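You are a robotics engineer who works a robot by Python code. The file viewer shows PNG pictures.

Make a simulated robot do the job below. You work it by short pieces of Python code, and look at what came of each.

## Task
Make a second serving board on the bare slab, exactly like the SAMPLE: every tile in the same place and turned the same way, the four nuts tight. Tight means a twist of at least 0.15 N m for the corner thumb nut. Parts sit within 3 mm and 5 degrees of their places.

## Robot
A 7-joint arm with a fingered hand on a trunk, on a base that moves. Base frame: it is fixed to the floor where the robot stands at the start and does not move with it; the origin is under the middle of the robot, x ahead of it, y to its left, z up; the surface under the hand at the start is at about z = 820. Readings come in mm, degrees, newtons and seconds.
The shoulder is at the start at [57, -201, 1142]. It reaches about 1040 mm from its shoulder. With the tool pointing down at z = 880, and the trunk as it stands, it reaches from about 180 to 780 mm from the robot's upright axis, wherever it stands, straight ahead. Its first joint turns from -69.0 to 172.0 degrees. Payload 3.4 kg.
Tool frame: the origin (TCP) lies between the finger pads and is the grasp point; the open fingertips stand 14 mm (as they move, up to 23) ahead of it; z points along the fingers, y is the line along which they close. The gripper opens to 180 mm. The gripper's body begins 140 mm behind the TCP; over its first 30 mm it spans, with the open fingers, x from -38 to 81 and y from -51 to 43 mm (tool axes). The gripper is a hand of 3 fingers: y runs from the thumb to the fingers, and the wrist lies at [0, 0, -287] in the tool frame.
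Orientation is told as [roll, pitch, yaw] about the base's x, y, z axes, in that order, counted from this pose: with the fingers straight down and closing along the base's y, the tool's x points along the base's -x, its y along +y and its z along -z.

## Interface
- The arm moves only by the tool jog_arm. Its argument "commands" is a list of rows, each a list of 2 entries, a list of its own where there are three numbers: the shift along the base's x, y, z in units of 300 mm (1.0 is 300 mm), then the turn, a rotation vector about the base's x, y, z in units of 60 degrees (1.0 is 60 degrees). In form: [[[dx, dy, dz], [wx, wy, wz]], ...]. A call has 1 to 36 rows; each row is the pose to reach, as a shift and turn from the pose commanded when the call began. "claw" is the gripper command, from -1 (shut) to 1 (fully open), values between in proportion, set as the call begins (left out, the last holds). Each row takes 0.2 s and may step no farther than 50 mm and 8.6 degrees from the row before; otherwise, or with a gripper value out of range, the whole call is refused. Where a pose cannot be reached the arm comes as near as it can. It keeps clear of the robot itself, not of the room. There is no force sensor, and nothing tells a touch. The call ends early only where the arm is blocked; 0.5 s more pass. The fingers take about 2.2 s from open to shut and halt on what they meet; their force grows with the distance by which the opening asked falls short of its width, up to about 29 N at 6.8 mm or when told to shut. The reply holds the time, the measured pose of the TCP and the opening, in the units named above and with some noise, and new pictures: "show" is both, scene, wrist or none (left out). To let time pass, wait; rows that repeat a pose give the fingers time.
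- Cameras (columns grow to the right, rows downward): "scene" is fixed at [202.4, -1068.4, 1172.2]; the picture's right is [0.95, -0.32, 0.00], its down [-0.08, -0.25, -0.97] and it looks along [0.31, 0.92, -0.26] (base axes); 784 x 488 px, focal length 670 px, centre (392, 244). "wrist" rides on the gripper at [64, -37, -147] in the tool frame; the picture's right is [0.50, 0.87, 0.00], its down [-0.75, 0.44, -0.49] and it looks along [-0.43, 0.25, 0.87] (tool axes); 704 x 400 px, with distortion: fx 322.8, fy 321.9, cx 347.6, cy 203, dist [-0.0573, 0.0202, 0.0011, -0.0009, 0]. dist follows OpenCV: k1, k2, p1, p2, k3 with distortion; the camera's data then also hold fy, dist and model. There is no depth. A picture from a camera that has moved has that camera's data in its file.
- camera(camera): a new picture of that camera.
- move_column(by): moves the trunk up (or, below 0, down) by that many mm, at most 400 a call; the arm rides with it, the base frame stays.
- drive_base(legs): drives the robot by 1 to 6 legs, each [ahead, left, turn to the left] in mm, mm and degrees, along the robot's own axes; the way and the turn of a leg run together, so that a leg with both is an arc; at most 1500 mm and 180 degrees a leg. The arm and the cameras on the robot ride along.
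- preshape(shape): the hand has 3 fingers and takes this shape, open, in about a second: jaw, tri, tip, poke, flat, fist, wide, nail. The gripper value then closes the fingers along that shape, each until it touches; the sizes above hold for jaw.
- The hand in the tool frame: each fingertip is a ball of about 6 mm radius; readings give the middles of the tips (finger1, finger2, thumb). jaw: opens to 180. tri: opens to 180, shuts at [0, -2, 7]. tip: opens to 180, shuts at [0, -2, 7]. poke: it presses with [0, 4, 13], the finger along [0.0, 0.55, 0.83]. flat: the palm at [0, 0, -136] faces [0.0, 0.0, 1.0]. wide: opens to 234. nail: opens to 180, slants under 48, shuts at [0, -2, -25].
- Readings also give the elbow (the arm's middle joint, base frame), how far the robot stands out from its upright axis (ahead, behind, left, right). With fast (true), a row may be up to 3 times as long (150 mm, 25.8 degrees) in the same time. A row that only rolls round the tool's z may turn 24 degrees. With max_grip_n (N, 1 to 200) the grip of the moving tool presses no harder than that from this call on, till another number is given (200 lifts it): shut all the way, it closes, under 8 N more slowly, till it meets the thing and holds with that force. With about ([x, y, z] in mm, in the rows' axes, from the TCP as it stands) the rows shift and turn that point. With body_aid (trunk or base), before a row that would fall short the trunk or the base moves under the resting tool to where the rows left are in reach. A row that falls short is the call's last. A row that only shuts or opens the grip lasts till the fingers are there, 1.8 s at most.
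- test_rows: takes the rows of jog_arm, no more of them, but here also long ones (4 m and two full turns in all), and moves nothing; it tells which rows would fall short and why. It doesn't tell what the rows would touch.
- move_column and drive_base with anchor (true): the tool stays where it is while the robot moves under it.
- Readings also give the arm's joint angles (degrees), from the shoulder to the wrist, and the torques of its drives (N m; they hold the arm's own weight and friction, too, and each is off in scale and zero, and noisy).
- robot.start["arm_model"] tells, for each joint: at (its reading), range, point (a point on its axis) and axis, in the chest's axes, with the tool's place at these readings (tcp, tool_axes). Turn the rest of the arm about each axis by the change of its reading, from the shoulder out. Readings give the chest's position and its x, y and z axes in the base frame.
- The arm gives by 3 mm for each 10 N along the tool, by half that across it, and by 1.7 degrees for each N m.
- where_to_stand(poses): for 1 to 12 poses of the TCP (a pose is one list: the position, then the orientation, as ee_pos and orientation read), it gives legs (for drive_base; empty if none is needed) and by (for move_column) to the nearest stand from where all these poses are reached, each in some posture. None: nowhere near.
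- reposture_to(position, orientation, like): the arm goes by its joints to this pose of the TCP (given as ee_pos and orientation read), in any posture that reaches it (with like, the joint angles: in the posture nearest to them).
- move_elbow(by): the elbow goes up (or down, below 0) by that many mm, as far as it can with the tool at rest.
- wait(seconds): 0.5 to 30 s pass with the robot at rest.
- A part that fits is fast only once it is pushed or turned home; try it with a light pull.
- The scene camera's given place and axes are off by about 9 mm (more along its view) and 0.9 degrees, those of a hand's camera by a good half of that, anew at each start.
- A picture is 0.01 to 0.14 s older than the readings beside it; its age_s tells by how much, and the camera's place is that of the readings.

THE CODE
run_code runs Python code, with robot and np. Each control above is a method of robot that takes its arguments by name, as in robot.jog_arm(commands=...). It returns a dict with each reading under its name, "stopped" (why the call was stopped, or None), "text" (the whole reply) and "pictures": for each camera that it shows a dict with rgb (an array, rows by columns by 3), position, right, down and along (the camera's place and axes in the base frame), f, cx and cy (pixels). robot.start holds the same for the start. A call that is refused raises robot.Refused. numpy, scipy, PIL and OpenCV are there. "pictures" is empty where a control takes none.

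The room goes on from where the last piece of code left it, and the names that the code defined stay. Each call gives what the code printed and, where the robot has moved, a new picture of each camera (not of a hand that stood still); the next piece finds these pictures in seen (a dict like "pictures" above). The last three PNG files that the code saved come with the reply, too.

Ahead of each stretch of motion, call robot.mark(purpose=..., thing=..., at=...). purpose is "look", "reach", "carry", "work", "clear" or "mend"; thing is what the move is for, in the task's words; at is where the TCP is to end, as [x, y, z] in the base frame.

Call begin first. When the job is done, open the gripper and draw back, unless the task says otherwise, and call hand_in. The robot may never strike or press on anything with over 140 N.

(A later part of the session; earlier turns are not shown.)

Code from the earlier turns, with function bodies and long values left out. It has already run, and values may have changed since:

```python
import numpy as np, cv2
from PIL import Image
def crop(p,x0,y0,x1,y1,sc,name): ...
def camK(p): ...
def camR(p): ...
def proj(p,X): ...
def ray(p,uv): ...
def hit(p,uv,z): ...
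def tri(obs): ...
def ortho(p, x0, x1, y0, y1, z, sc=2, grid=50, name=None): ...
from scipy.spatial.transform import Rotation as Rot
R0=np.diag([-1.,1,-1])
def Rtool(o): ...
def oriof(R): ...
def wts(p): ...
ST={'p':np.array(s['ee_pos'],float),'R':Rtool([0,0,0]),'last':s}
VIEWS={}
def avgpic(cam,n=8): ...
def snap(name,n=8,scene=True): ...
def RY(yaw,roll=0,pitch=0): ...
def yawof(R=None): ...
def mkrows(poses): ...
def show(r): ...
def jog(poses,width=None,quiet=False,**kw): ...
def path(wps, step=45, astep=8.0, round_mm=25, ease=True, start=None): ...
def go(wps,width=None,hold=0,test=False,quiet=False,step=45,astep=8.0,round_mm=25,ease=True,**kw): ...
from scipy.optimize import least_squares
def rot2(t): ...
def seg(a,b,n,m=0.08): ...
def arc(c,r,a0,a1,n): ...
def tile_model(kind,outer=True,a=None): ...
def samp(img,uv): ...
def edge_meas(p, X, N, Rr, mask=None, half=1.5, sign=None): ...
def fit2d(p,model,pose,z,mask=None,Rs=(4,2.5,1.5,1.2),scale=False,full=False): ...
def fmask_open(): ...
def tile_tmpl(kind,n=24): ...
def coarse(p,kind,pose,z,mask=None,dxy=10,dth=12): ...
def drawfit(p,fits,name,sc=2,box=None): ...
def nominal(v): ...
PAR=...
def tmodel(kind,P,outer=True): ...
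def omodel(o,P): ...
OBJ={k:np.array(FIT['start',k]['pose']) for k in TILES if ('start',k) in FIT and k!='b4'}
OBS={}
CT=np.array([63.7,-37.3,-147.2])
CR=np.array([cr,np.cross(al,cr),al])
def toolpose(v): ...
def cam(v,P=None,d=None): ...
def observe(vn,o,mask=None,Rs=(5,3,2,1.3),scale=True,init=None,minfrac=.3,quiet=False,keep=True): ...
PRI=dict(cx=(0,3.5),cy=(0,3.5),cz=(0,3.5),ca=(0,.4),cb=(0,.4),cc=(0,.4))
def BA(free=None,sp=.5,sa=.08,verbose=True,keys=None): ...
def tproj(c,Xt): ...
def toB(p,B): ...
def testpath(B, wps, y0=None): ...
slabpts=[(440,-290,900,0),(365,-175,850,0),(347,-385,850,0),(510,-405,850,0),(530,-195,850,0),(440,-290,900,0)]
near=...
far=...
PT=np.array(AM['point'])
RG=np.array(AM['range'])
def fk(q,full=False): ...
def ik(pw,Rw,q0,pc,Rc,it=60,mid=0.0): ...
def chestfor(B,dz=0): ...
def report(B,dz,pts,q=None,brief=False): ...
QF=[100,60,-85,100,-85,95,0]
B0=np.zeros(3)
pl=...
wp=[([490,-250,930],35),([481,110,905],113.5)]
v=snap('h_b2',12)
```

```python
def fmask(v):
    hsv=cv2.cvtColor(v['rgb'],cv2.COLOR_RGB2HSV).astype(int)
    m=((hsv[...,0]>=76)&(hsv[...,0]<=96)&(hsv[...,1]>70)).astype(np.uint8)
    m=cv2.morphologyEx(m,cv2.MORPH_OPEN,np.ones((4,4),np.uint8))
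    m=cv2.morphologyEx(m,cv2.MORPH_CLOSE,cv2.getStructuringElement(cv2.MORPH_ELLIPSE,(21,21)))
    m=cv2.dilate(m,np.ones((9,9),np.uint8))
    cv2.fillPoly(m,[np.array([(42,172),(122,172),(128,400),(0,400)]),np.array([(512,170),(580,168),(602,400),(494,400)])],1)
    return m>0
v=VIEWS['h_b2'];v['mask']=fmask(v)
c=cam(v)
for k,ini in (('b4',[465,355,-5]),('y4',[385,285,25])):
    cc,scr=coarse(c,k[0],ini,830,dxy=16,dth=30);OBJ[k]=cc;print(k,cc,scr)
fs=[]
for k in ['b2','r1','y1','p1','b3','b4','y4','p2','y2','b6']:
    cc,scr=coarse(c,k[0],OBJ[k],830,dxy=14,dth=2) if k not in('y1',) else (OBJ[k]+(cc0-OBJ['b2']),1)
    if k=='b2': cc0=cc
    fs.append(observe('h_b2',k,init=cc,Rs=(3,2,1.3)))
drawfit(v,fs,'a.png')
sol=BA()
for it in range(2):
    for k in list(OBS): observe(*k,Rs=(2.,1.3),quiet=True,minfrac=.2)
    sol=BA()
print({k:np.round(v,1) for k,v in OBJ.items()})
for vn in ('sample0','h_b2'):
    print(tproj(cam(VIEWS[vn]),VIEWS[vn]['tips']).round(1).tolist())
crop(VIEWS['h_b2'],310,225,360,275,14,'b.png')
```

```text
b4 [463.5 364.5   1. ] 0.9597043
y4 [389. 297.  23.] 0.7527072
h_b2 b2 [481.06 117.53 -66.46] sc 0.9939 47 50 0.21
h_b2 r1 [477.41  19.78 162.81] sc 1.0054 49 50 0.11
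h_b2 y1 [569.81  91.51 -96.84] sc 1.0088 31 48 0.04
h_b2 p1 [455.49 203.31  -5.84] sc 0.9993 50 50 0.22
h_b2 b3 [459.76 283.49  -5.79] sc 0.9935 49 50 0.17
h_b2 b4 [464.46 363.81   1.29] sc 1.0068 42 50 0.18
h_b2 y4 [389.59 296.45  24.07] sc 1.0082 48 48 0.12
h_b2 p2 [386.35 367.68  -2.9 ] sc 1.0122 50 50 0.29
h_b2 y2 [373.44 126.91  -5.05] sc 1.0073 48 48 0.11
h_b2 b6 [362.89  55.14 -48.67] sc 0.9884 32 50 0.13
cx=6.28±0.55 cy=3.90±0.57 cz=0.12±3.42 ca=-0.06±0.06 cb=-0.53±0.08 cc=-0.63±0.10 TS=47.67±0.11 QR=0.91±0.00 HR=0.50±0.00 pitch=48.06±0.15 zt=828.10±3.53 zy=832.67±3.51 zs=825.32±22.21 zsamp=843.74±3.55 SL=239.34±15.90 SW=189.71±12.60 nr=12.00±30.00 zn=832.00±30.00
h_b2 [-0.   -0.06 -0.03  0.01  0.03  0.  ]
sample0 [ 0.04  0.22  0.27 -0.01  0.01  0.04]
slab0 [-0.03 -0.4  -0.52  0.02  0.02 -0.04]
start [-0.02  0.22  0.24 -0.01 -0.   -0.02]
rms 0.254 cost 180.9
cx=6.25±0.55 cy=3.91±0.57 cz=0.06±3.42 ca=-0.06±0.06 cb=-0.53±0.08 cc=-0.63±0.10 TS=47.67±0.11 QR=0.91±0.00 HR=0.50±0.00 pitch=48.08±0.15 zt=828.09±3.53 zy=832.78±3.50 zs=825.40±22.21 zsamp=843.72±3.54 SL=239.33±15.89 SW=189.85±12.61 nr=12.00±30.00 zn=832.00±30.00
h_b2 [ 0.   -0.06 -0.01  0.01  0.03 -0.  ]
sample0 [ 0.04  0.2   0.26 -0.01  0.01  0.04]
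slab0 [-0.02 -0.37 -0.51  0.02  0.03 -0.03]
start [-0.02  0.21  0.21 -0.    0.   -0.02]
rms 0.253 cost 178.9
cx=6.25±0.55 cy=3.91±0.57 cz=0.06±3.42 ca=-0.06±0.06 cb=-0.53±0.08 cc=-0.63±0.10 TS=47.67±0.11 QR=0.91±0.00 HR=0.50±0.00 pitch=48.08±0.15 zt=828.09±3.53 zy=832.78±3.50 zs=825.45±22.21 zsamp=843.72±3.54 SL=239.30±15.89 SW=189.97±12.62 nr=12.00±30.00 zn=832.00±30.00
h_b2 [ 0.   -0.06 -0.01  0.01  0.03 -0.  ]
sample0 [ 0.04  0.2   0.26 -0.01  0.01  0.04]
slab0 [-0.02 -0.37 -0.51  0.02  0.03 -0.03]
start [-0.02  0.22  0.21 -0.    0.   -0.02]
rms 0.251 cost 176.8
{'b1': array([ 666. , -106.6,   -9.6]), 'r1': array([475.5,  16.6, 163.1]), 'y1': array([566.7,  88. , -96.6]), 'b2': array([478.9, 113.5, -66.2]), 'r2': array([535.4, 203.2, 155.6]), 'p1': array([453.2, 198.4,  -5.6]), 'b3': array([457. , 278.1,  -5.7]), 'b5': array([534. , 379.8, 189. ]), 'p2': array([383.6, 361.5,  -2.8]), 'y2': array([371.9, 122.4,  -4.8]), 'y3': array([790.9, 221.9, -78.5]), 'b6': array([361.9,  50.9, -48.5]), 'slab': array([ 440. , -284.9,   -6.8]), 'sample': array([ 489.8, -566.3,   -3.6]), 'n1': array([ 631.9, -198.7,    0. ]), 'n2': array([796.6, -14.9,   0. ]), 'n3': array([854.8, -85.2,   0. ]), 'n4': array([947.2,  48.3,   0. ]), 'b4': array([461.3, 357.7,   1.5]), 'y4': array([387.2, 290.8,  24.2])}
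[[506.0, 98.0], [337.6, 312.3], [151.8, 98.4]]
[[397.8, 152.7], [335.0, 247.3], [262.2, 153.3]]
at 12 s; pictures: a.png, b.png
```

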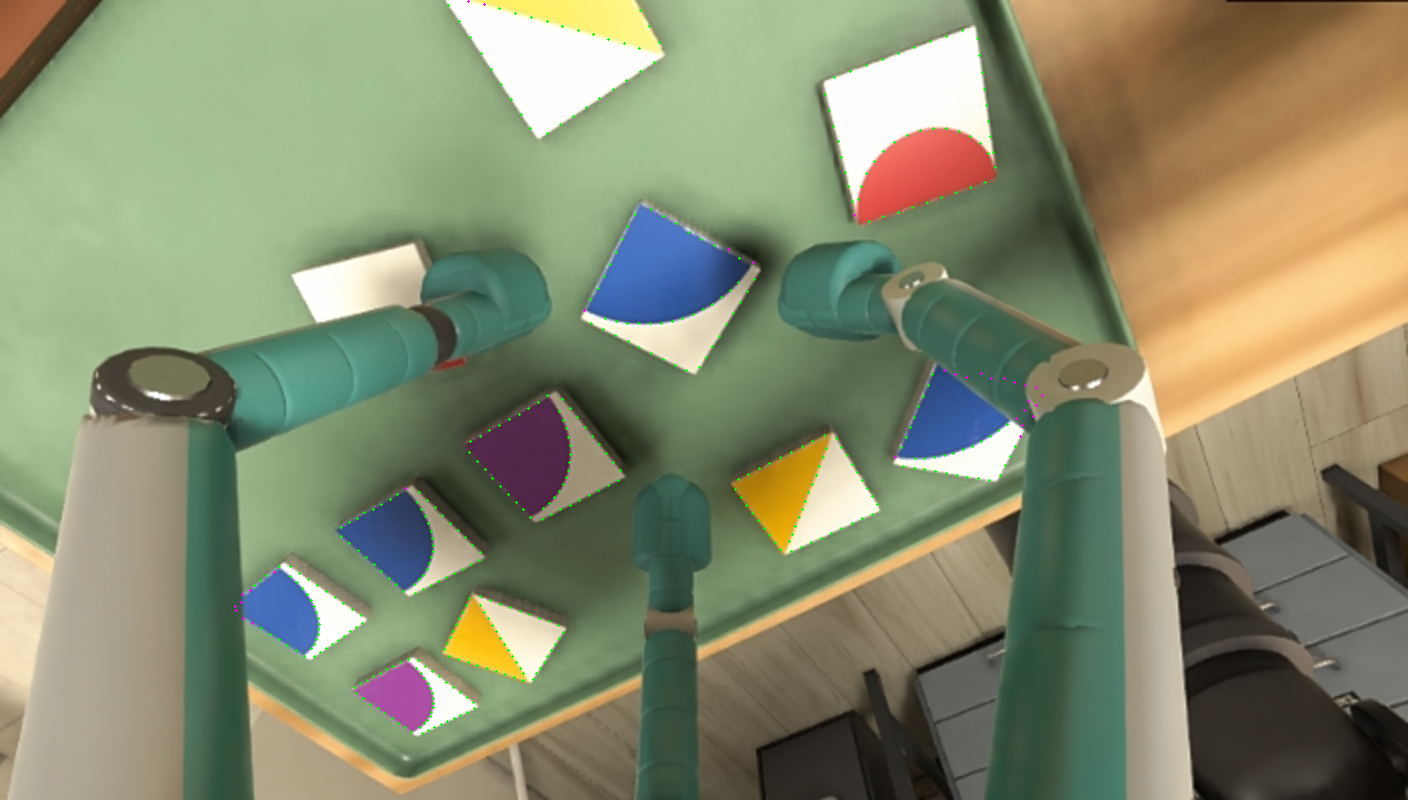

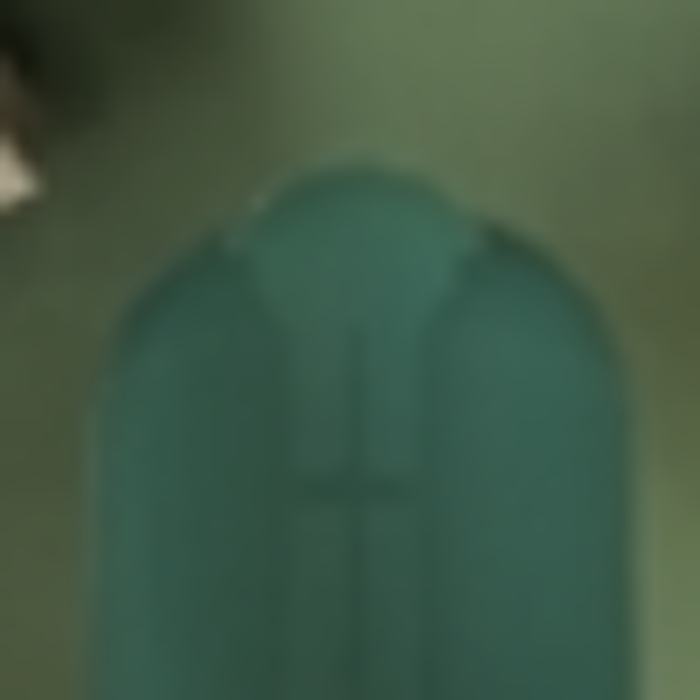

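```python
PRI['cz']=(-1.2,.8);sol=BA()
def thick(vn,k):
    c=cam(VIEWS[vn]);x,y,t=OBJ[k];a=PAR['TS']/2;out=[]
    for e in range(4):
        n=rot2(t+90*e)@[1,0];tt=np.array([-n[1],n[0]]);X=np.array([x,y])+a*n+np.linspace(-16,16,9)[:,None]*tt
        d=(c['position'][:2]-X[4])@n;h=c['position'][2]-PAR['zy']
        if d/h<.35: continue
        prof=[samp(c['rgb'].astype(np.float32),proj(c,np.c_[X,np.full(9,PAR['zy']-dz)])[None])[0].mean(0) for dz in np.arange(-3,13,.1)]
        g=np.linalg.norm(np.gradient(np.array(prof),axis=0),axis=1);zz=np.arange(-3,13,.1)
        out.append((round(d/h,2),round(zz[(g*(zz<3)).argmax()],1),round(zz[(g*(zz>4)).argmax()],1)))
    return out
for vn,k in (('h_b2','y2'),('h_b2','y4'),('h_b2','p2'),('h_b2','b4'),('slab0','y2'),('slab0','r2'),('slab0','b6')): print(vn,k,thick(vn,k))
def err(): return np.array(ST['last']['ee_pos'])-ST['p']
def ydir(psi): return np.array([-np.sin(np.radians(psi)),np.cos(np.radians(psi))])
psi=OBJ['b2'][2]+180;tg=np.r_[OBJ['b2'][:2]-3*ydir(psi),PAR['zy']-7+13-2.5]
e=err()+VIEWS['h_b2']['d'][:3];print(tg,psi,e)
r=go([(tg-e+[0,0,12],psi),(tg-e,psi)],step=14,hold=1,round_mm=0)
v=snap('t_b2',12);v['mask']=fmask(v);f=observe('t_b2','b2',Rs=(3,2,1.3),keep=False);drawfit(v,[f],'a.png',4,(220,100,470,300))
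```

```text
cx=6.25±0.55 cy=3.91±0.57 cz=-1.19±0.80 ca=-0.06±0.06 cb=-0.53±0.08 cc=-0.63±0.10 TS=47.67±0.11 QR=0.91±0.00 HR=0.50±0.00 pitch=48.08±0.15 zt=829.34±1.18 zy=834.04±1.09 zs=826.02±22.16 zsamp=844.97±1.24 SL=239.79±15.84 SW=190.36±12.57 nr=12.00±30.00 zn=832.00±30.00
h_b2 [ 0.   -0.06 -0.01  0.01  0.03 -0.  ]
sample0 [ 0.04  0.2   0.26 -0.01  0.01  0.04]
slab0 [-0.02 -0.38 -0.51  0.02  0.03 -0.03]
start [-0.02  0.22  0.21 -0.    0.   -0.02]
rms 0.251 cost 176.8
h_b2 y2 [(np.float64(0.66), np.float64(0.2), np.float64(6.5))]
h_b2 y4 [(np.float64(1.12), np.float64(0.4), np.float64(6.6))]
h_b2 p2 [(np.float64(0.66), np.float64(1.0), np.float64(7.0)), (np.float64(1.22), np.float64(-0.1), np.float64(6.1))]
h_b2 b4 [(np.float64(1.25), np.float64(0.1), np.float64(6.2))]
slab0 y2 [(np.float64(1.12), np.float64(0.1), np.float64(7.9))]
slab0 r2 [(np.float64(1.45), np.float64(0.6), np.float64(6.2))]
slab0 b6 [(np.float64(0.68), np.float64(-0.6), np.float64(7.2)), (np.float64(0.56), np.float64(-0.2), np.float64(6.5))]
[481.62004216 114.65893912 837.53938966] 113.77422239325365 [-1.99614647  2.04249537  1.19163724]
t 15.0 ee [484.0, 114.6, 839.5] ori [0.2, -0.2, 113.8] err [0.4 2.  3.2] w 67.9 stop None
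   tips [[34.6, 20.1, 7.4], [-34.8, 19.4, 6.9], [-0.6, -40.5, 7.5]] q [98.9, 12.0, -94.0, 111.4, 90.3, -86.0, -104.5] tau [20.13, 1.66, 5.42, 0.58, -0.4, -0.07, -0.06]
t_b2 b2 [480.42 113.96 -66.03] sc 0.995 47 50 0.27
at 15 s; pictures: scene, wrist, a.png
```

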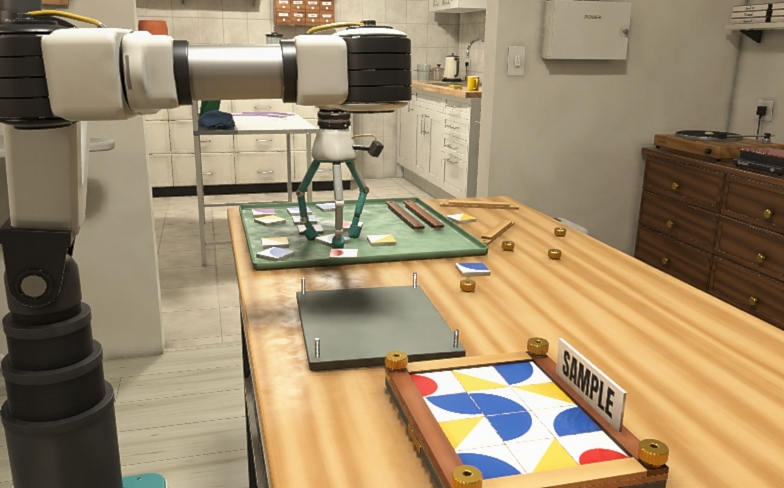

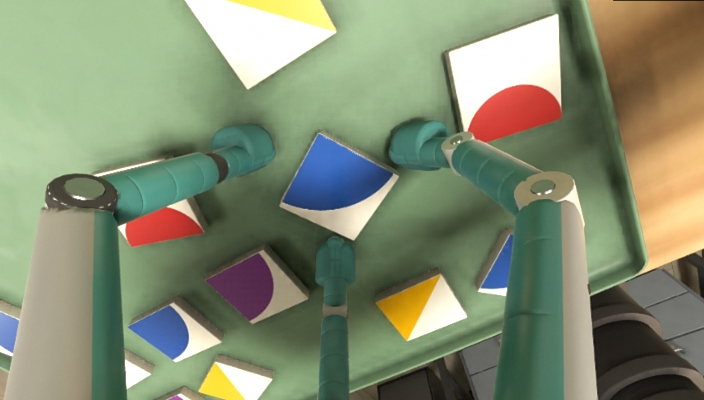

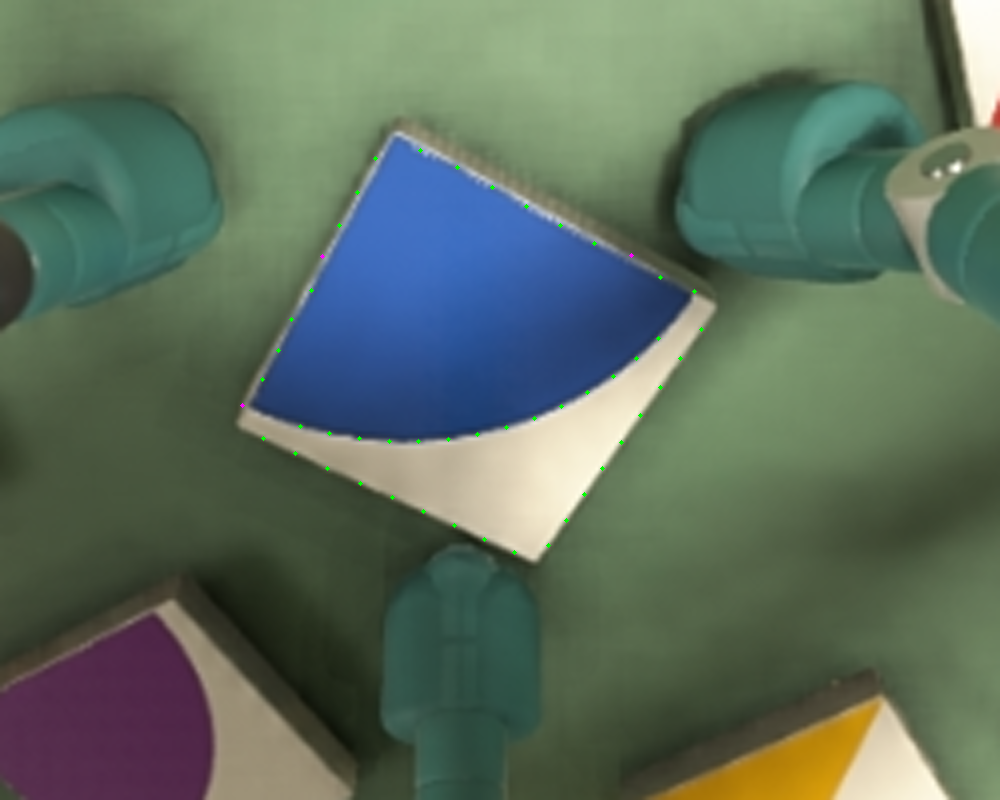

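```python
r=go([(ST['p']+[0,0,4.8],ST['yaw'])],hold=1)
r=jog([(ST['p'],ST['R'])],width=0,max_grip_n=6)
v=snap('g_b2',12);v['mask']=fmask(v);f=observe('g_b2','b2',Rs=(3,2,1.3),keep=False);drawfit(v,[f],'a.png',4,(220,100,470,300))
```

```text
t 15.7 ee [483.2, 113.8, 842.1] ori [0.2, -0.2, 113.8] err [-0.4  1.2  1. ] w 68.7 stop None
   tips [[36.2, 20.3, 7.2], [-34.7, 20.8, 6.7], [-0.6, -40.5, 7.5]] q [99.9, 11.9, -94.2, 111.4, 91.2, -85.7, -104.5] tau [22.12, 0.59, 6.49, 1.0, -0.56, 0.27, 0.03]
t 17.7 ee [483.2, 114.9, 844.7] ori [0.2, -0.2, 113.8] err [-0.4  2.3  3.6] w 40.1 stop None
   tips [[26.4, 12.8, 6.6], [-25.9, 13.0, 6.9], [0.3, -18.2, 6.1]] q [100.1, 11.9, -94.1, 111.4, 91.3, -85.7, -104.5] tau [20.84, 1.19, 5.37, -0.01, -0.57, 0.27, 0.02]
g_b2 b2 [479.04 112.69 -67.21] sc 0.9907 32 50 0.19
at 18 s; pictures: scene, wrist, a.png
```

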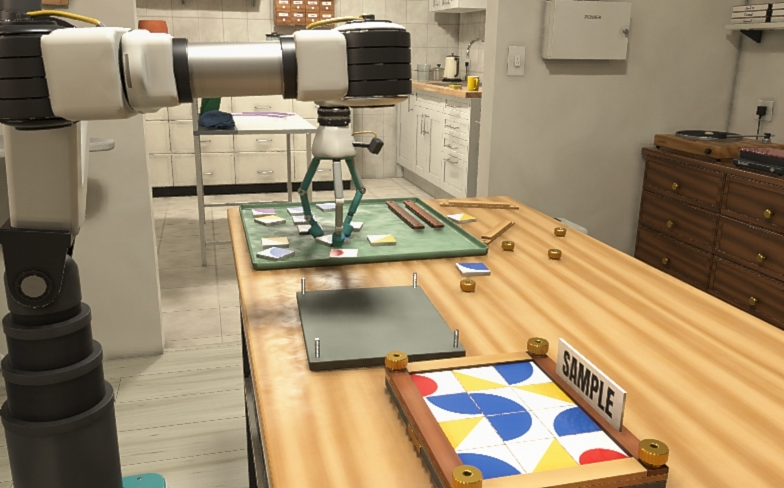

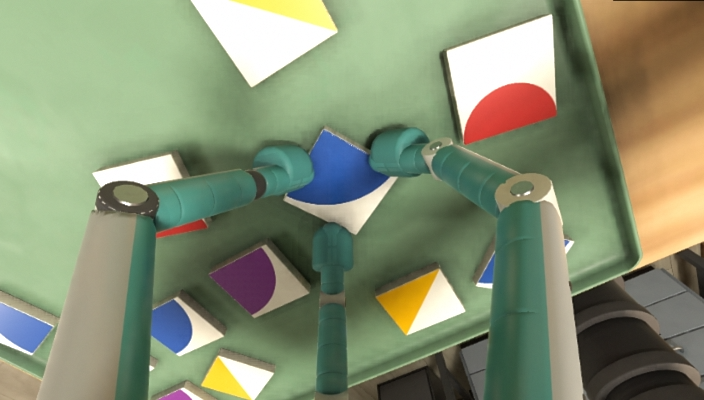

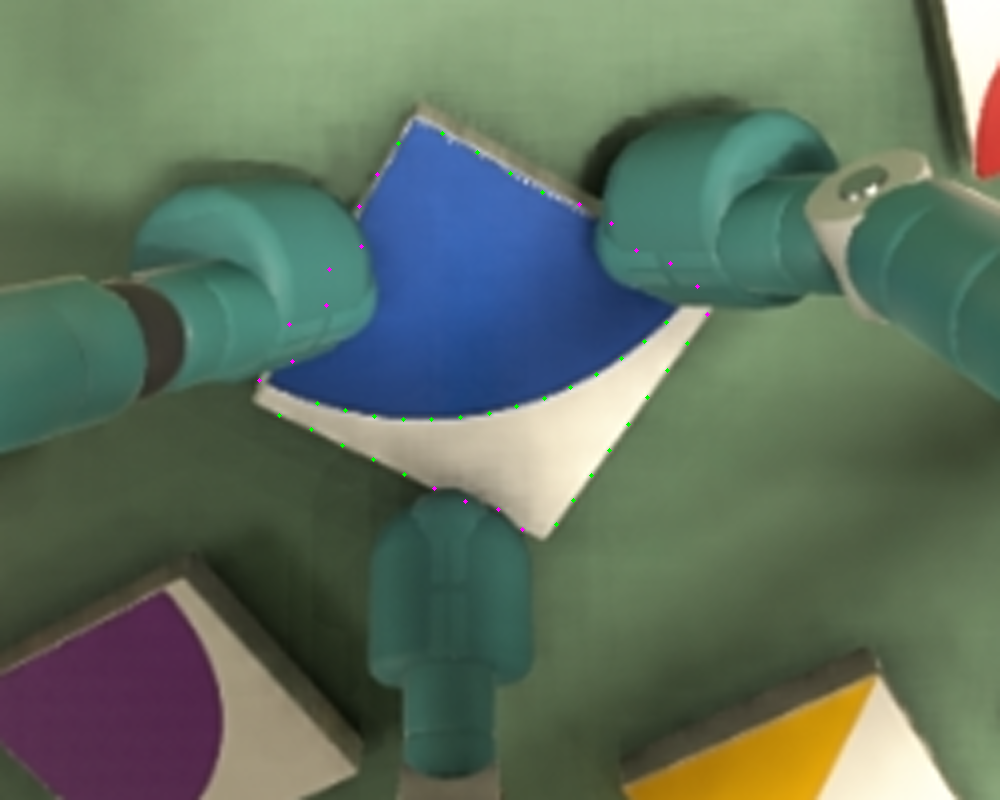

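```python
robot.mark(purpose='mend',thing='blue tile',at=[482,114,839])
r=jog([(ST['p'],ST['R'])],width=68)
v=snap('g_b2',8,scene=False);v['mask']=fmask(v);f=observe('g_b2','b2',Rs=(3,2,1.3),keep=False)
for k in [k for k in OBS if k[1]=='b2']: OBS[k[0],'b2']=OBS[k]
c=cam(v);print('tcp',c['tcp'])
psi=f['pose'][2]+180;tg=np.r_[f['pose'][:2]-3*ydir(psi),838.0];e=c['tcp']-ST['p'];e[2]=1.1
r=go([(tg-e,psi)],hold=1)
r=jog([(ST['p'],ST['R'])],width=0,max_grip_n=5)
v=snap('g_b2',12);v['mask']=fmask(v);f=observe('g_b2','b2',Rs=(3,2,1.3),keep=False);drawfit(v,[f],'a.png',4,(220,100,470,300))
```

```text
t 18.9 ee [482.7, 114.3, 842.6] ori [0.2, -0.2, 113.8] err [-0.9  1.7  1.5] w 68.2 stop None
   tips [[35.6, 20.2, 8.1], [-35.6, 20.9, 5.7], [0.2, -40.2, 6.9]] q [100.0, 11.9, -94.2, 111.4, 91.2, -85.6, -104.5] tau [21.82, 2.24, 7.19, 0.79, -0.75, 0.11, 0.05]
g_b2 b2 [478.81 111.8  -66.83] sc 0.9877 46 50 0.2
tcp [482.66991453 114.1428152  842.53954252]
t 19.7 ee [482.1, 113.7, 837.8] ori [0.1, -0.1, 113.3] err [-0.4  2.2  0.9] w 68.1 stop None
   tips [[34.7, 19.7, 6.2], [-34.0, 20.4, 6.9], [0.2, -40.2, 6.9]] q [99.7, 12.1, -94.5, 111.8, 90.8, -85.4, -103.7] tau [20.73, 1.03, 6.06, 0.71, -0.29, 0.23, -0.06]
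t 21.3 ee [482.0, 113.2, 837.5] ori [0.2, -0.2, 113.3] err [-0.5  1.7  0.6] w 47.0 stop None
   tips [[28.9, 15.4, 6.3], [-28.7, 14.8, 6.7], [0.0, -25.7, 7.3]] q [99.6, 12.2, -94.5, 111.8, 90.8, -85.4, -103.8] tau [21.21, 1.9, 5.87, 0.57, -0.68, 0.16, 0.11]
g_b2 b2 [480.15 111.32 -66.98] sc 0.9863 38 50 0.25
at 21 s; pictures: scene, wrist, a.png
```

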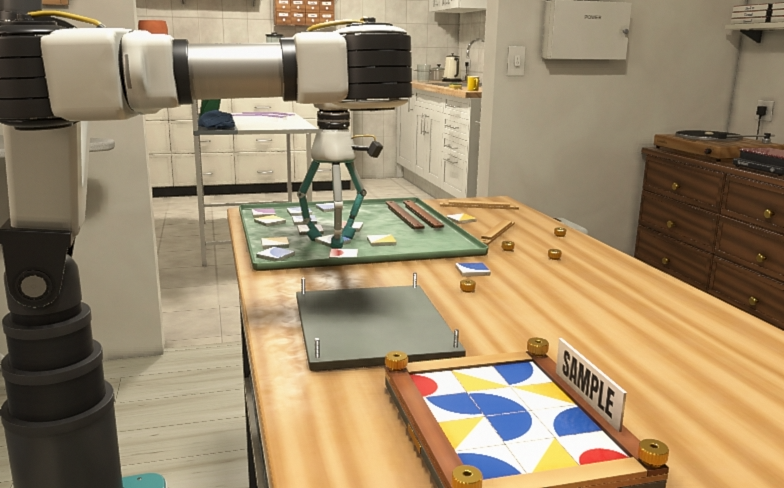

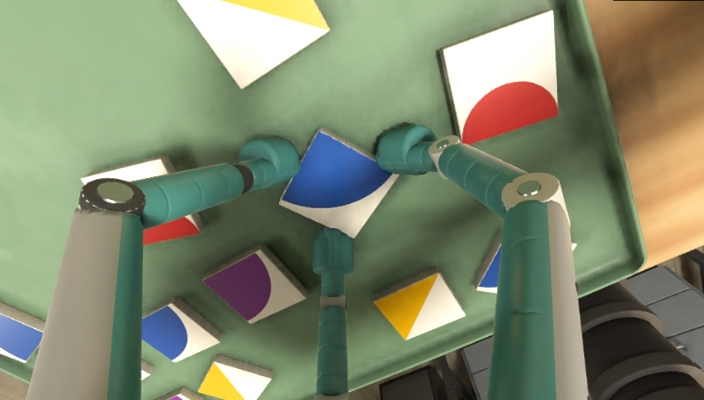

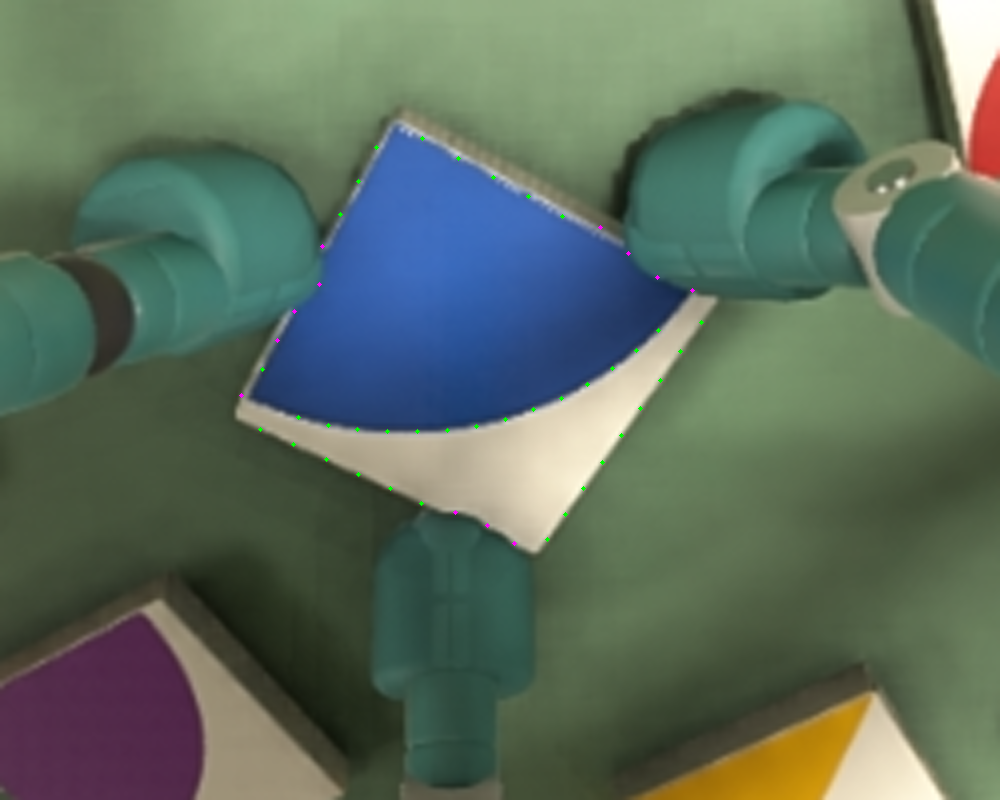

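```python
PAR['ins']=.35
def tmodel(kind,P,outer=True):
    a=P['TS']/2;b=a-P['ins'];E=[]
    if outer: E+=[seg((a,-a),(a,a),9),seg((a,a),(-a,a),9),seg((-a,a),(-a,-a),9),seg((-a,-a),(a,-a),9)]
    if outer and kind in 'bp': E[0]=seg((b,-a+4),(b,a),9);E[1]=seg((a,b),(-a+4,b),9)
    if outer and kind=='r': E[0]=seg((b,-a),(b,a),9)
    if kind in 'bp': E.append(arc((a,a),2*a*P['QR'],190,260,14))
    if kind=='y': E.append(seg((a,-a),(-a,a),12,.12))
    if kind=='r': E.append(arc((a,0),2*a*P['HR'],112,248,14))
    return np.vstack([e[0] for e in E]),np.vstack([e[1] for e in E])
for k in list(OBS): observe(*k,Rs=(2.,1.3),quiet=True,minfrac=.2)
for vn in ('t_b2','g_b2'):
    for k in ['r1','y1','p1','b3','y4','y2']: observe(vn,k,Rs=(3,2,1.3),minfrac=.4)
observe('t_b2','b2',Rs=(3,2,1.3))
sol=BA(sp=.9,sa=.1)
for vn in ('h_b2','t_b2','g_b2'):
    c=cam(VIEWS[vn]);print(vn,'cmd',VIEWS[vn]['cmd'][0].round(1),'read',VIEWS[vn]['ee'],'vis',c['tcp'].round(2),(c['tcp']-VIEWS[vn]['cmd'][0]).round(2),oriof(c['Rt']).round(2))
f=observe('g_b2','b2',init=[480,111.5,-67],Rs=(3,2,1.3),keep=False)
```

```text
t_b2 r1 [476.88  16.84 163.08] sc 1.0046 48 50 0.16
t_b2 y1 [568.33  88.36 -96.64] sc 1.0 27 48 0.04
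t_b2 p1 [454.76 199.08  -5.68] sc 1.0036 50 50 0.22
t_b2 b3 [458.77 278.69  -5.57] sc 1.0001 48 50 0.08
t_b2 y4 [388.66 291.32  24.33] sc 1.0114 37 48 0.26
t_b2 y2 [373.07 122.9   -4.93] sc 1.0093 48 48 0.17
g_b2 r1 [477.27  17.34 162.99] sc 0.9956 49 50 0.12
g_b2 y1 [567.93  88.15 -96.65] sc 0.9922 27 48 0.04
g_b2 p1 [455.43 197.71  -5.52] sc 0.991 49 50 0.18
g_b2 b3 [459.39 276.64  -5.55] sc 0.9887 43 50 0.09
g_b2 y4 [390.15 289.01  24.39] sc 1.0011 37 48 0.25
g_b2 y2 [374.73 122.34  -4.91] sc 0.9965 48 48 0.15
t_b2 b2 [480.57 113.9  -66.13] sc 1.0005 46 50 0.23
cx=5.42±0.73 cy=5.07±0.70 cz=-1.20±0.80 ca=-0.13±0.05 cb=-0.51±0.10 cc=-0.56±0.15 TS=47.71±0.13 QR=0.92±0.00 HR=0.50±0.00 pitch=48.59±0.20 zt=830.40±1.27 zy=834.42±1.15 zs=825.86±22.16 zsamp=841.93±1.53 SL=239.66±15.84 SW=190.24±12.57 nr=12.00±30.00 zn=832.00±30.00 ins=0.49±0.04
g_b2 [-0.24 -0.22  1.33 -0.01  0.04  0.01]
h_b2 [ 1.08  0.17 -0.09 -0.04  0.01 -0.01]
sample0 [ 0.08 -0.71  0.22 -0.01  0.01  0.04]
slab0 [ 0.08  0.42 -0.79  0.05 -0.03 -0.01]
start [-0.44  0.49 -0.37 -0.03 -0.03 -0.04]
t_b2 [-0.44 -0.17 -0.11 -0.01 -0.07 -0.01]
rms 0.224 cost 257.3
h_b2 cmd [481. 110. 905.] read [479.  112.1 906.2] vis [480.07 112.25 906.23] [-0.93  2.25  1.23] [-4.0000e-02 -1.2000e-01  1.1335e+02]
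t_b2 cmd [483.6 112.6 836.3] read [484.  114.6 839.5] vis [483.21 114.23 839.25] [-0.41  1.61  2.9 ] [  0.13  -0.2  113.8 ]
g_b2 cmd [482.5 111.5 836.9] read [482.  113.2 837.5] vis [481.43 112.83 838.99] [-1.09  1.38  2.09] [  0.22  -0.29 113.31]
g_b2 b2 [478.65 111.47 -66.89] sc 0.9994 37 50 0.19
at 21 s; pictures: none, as the robot has not moved
```

```python
for k in [k for k in OBS if k[1]=='b2']:
    OBS[k[0],'b2old']=OBS.pop(k)
OBJ['b2old']=OBJ['b2'].copy()
def fit6(c,model,T0,mask,Rs=(3,2,1.3,1.0),tiltprior=3.):
    # c: camera in the wanted frame; T0=[x,y,z,yaw,roll,pitch], z up
    M,N=model;T=np.array(T0,float)
    def Rm(T): return Rot.from_euler('xyz',[T[4],T[5],0],degrees=True).as_matrix()@Rot.from_euler('z',T[3],degrees=True).as_matrix()
    for Rr in Rs:
        R=Rm(T);off,ok,uv,st=edge_meas(c,M@R[:,:2].T+T[:3],N@R[:,:2].T,Rr,mask)
        if ok.sum()<12: return None
        rr=ray(c,uv[ok])
        def res(T):
            R=Rm(T);o=(c['position']-T[:3])@R;d=rr@R;X=o+d*(-o[2]/d[:,2])[:,None]
            return np.r_[((X[:,:2]-M[ok])*N[ok]).sum(1),T[4:]/tiltprior*.2]
        so=least_squares(res,T,loss='cauchy',f_scale=.1*Rr+.1);T=so.x
    e=np.zeros(len(M));e[ok]=so.fun[:-2];good=ok&(abs(e)<.6)
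    return dict(T=T,uv=uv,good=good,n=int(good.sum()),N=len(M),rms=float(np.sqrt(np.mean(e[good]**2))))
def handcam(v):
    # camera in the hand frame H: origin TCP, z up, y = tool y, x = -tool x
    q=dict(v);q['position']=R0@(CT+np.array([PAR['cx'],PAR['cy'],PAR['cz']]))
    q['right'],q['down'],q['along']=Rot.from_rotvec(np.radians([PAR['ca'],PAR['cb'],PAR['cc']])).as_matrix()@CR@R0;return q
def inhand(vn,kind,T0):
    v=VIEWS[vn];f=fit6(handcam(v),tmodel(kind,PAR),T0,v['mask'])
    print('in hand',np.round(f['T'],2),f['n'],f['N'],round(f['rms'],2));return f
def look(name,n=10,scene=False):
    v=snap(name,n,scene);v['mask']=fmask(v);return v
def big(v,name='a.png',fits=(),sc=2,box=None): drawfit(v,fits,name,sc,box)
H=inhand('g_b2','b',[0,3,-4.6,-180,0,0])
def slabpt(u,v_): return OBJ['slab'][:2]+rot2(OBJ['slab'][2])@[u,v_]
tg=slabpt(-1,23);psi=OBJ['slab'][2]-90-H['T'][3]-360+360;psi=(psi+180)%360-180;print(tg,psi)
robot.mark(purpose='carry',thing='blue tile',at=[float(tg[0]),float(tg[1]),850])
p=ST['p'];y=ST['yaw']
Q=[(p+[0,0,4],RY(y)),(p+[0,0,12],RY(y))]
Qp=path([(p+[0,0,62],y),([470,-100,905],100),([tg[0]+3,tg[1]-2,888],psi)],start=(p+[0,0,12],y),step=40)
r=jog(Q+[(q[:3],RY(q[3])) for q in Qp]+[(Qp[-1][:3],RY(psi))]);ST['yaw']=psi
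v=look('hp_1',12);H=inhand('hp_1','b',H['T']);big(v,fits=[H])
```

```text
in hand [  -0.31    2.57   -3.88 -179.9     1.2     0.75] 40 50 0.2
[ 442.86709581 -260.58997711] 83.20202392032064
t 24.7 ee [444.9, -260.0, 887.4] ori [0.1, -0.1, 83.1] err [-1.   2.6 -0.6] w 46.8 stop None
   tips [[29.1, 17.1, 7.3], [-27.9, 15.8, 7.3], [-0.1, -25.1, 6.8]] q [104.6, 69.3, -91.6, 137.9, 95.7, -91.8, -104.6] tau [13.13, -0.75, 5.36, 0.41, -0.75, 0.12, 0.09]
in hand [  -0.37    4.29   -4.74 -180.37   -0.68   -0.71] 39 50 0.2
at 25 s; pictures: scene, wrist, a.png
```

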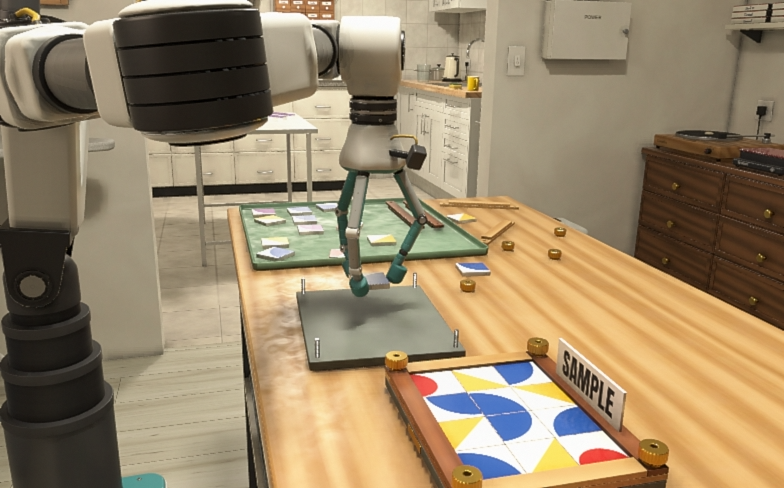

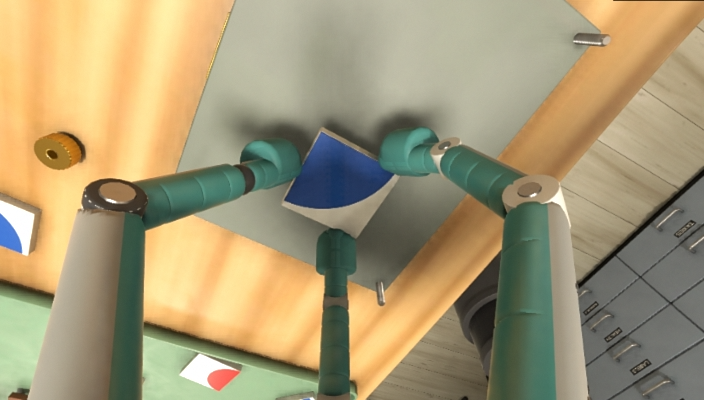

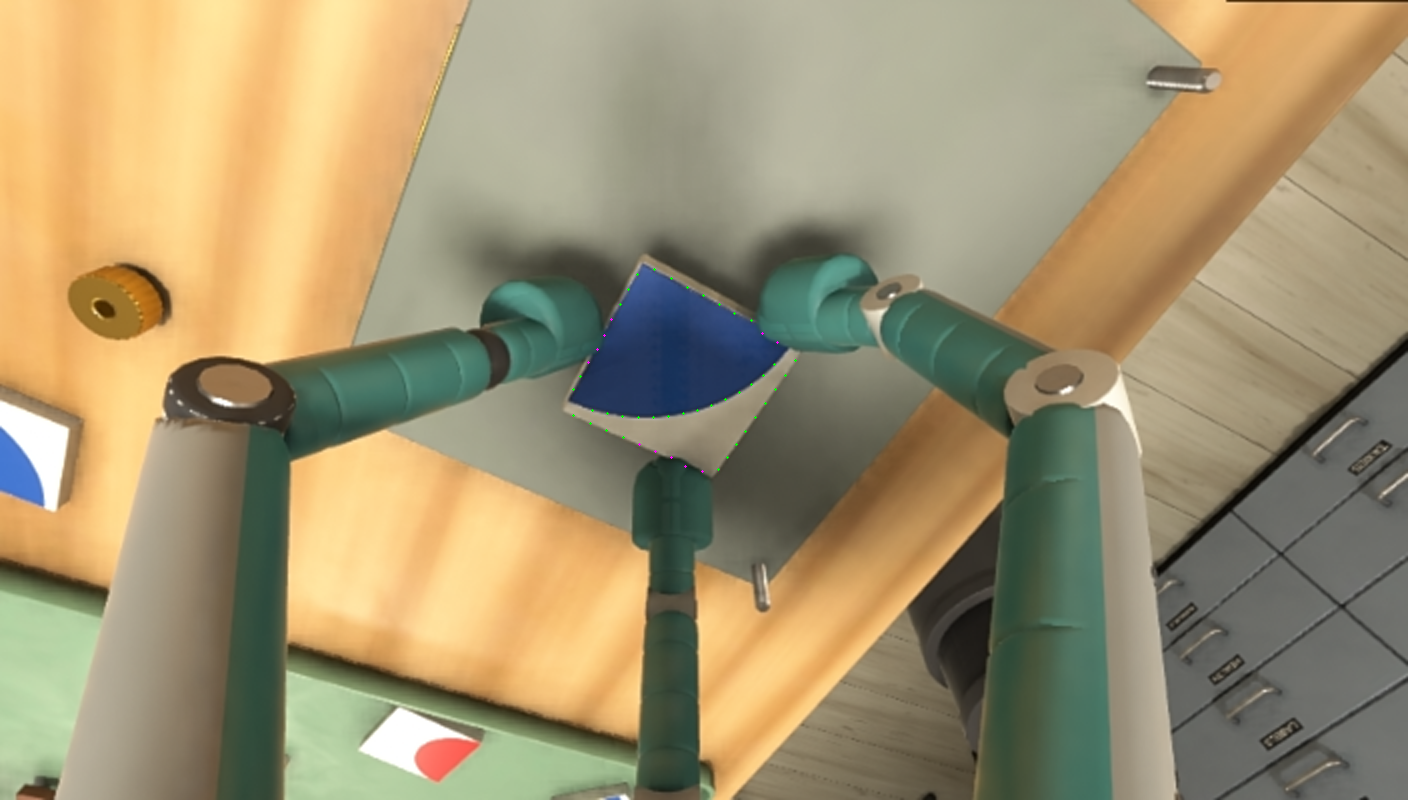

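```python
c1=cam(VIEWS['slab0']);k=(c1['position'][2]-835)/(c1['position'][2]-PAR['zs'])
OBJ['slab'][:2]=c1['position'][:2]+(OBJ['slab'][:2]-c1['position'][:2])*k;PAR['SL']*=k;PAR['SW']*=k;PAR['zs']=835.
fa=observe('slab0','slab',Rs=(3,2,1.3));fb=observe('hp_1','slab',Rs=(4,2.5,1.5,1.2));fc=observe('sample0','slab',Rs=(2,1.3),scale=False,minfrac=.15)
fd=observe('hp_1','b1',Rs=(3,2,1.3));fe=observe('hp_1','r2',Rs=(4,2,1.3))
for vn in ('start','slab0','sample0','hp_1'):
    c=cam(VIEWS[vn]);print(vn,proj(c,np.r_[626,-190,836]).round(1))
sol=BA(sp=.9,sa=.1)
for k in list(OBS):
    if k[1]!='b2old': observe(*k,Rs=(1.6,1.2),quiet=True,minfrac=.15)
sol=BA(sp=.9,sa=.1);print(OBJ['slab'],OBJ['sample'])
v=VIEWS['hp_1'];big(v,'a.png',[OBS['hp_1','slab']]);big(VIEWS['sample0'],'b.png',[OBS['sample0','slab'],OBS['sample0','sample']])
ims=[cv2.resize(VIEWS[vn]['rgb'][y:y+40,x:x+50],None,fx=9,fy=9,interpolation=cv2.INTER_CUBIC) for vn,x,y in (('hp_1',565,20),('hp_1',356,273),('sample0',465,172),('slab0',162,118),('slab0',355,184),('slab0',430,36))]
Image.fromarray(np.vstack([np.hstack(ims[:3]),np.hstack(ims[3:])])).save('c.png')
```

```text
slab0 slab [ 439.31 -283.12   -6.7 ] sc 1.0 79 112 0.24
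hp_1 slab [ 438.17 -284.56   -6.75] sc 0.9979 60 112 0.1
sample0 slab [ 438.99 -284.39   -6.64] sc 1.0 47 112 0.17
hp_1 b1 [ 665.61 -108.24   -8.43] sc 1.001 15 50 0.08
hp_1 r2 failed
start [166.1  79.3]
slab0 [353.5 260.2]
sample0 [660.4 254.1]
hp_1 [ 40.3 149.8]
cx=5.35±0.58 cy=4.38±0.57 cz=-1.20±0.80 ca=-0.14±0.05 cb=-0.54±0.08 cc=-0.55±0.11 TS=47.89±0.10 QR=0.92±0.00 HR=0.50±0.00 pitch=48.39±0.15 zt=828.79±1.09 zy=833.28±1.03 zs=835.01±1.14 zsamp=843.22±1.19 SL=233.02±0.62 SW=184.97±0.47 nr=12.00±30.00 zn=832.00±30.00 ins=0.47±0.04
g_b2 [-0.32 -0.38  0.81  0.01  0.03  0.01]
h_b2 [ 1.01  0.02 -0.34 -0.02  0.01 -0.01]
hp_1 [ 0.28  0.45  0.29 -0.04  0.07  0.11]
sample0 [ 0.02 -0.29  0.55 -0.    0.05 -0.  ]
slab0 [-0.16 -0.21 -0.87  0.05 -0.05 -0.06]
start [-0.21  0.79  0.17 -0.03 -0.03 -0.04]
t_b2 [-0.52 -0.32 -0.63  0.02 -0.08 -0.01]
rms 0.222 cost 273.1
cx=5.35±0.58 cy=4.36±0.57 cz=-1.20±0.80 ca=-0.14±0.05 cb=-0.54±0.08 cc=-0.56±0.11 TS=47.89±0.10 QR=0.92±0.00 HR=0.50±0.00 pitch=48.40±0.15 zt=828.73±1.09 zy=833.29±1.03 zs=834.92±1.14 zsamp=843.17±1.19 SL=233.08±0.62 SW=185.02±0.47 nr=12.00±30.00 zn=832.00±30.00 ins=0.47±0.04
g_b2 [-0.32 -0.38  0.83  0.02  0.03  0.01]
h_b2 [ 1.    0.02 -0.32 -0.02  0.01 -0.02]
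hp_1 [ 0.31  0.46  0.24 -0.05  0.08  0.12]
sample0 [ 0.01 -0.33  0.56 -0.01  0.04 -0.  ]
slab0 [-0.16 -0.18 -0.84  0.05 -0.05 -0.06]
start [-0.21  0.81  0.14 -0.03 -0.03 -0.05]
t_b2 [-0.52 -0.33 -0.62  0.02 -0.08 -0.01]
rms 0.22 cost 272.2
[ 438.89126221 -284.26582345   -6.67629463] [ 491.22840219 -567.36519784   -3.62522579]
at 25 s; pictures: a.png, b.png, c.png
```

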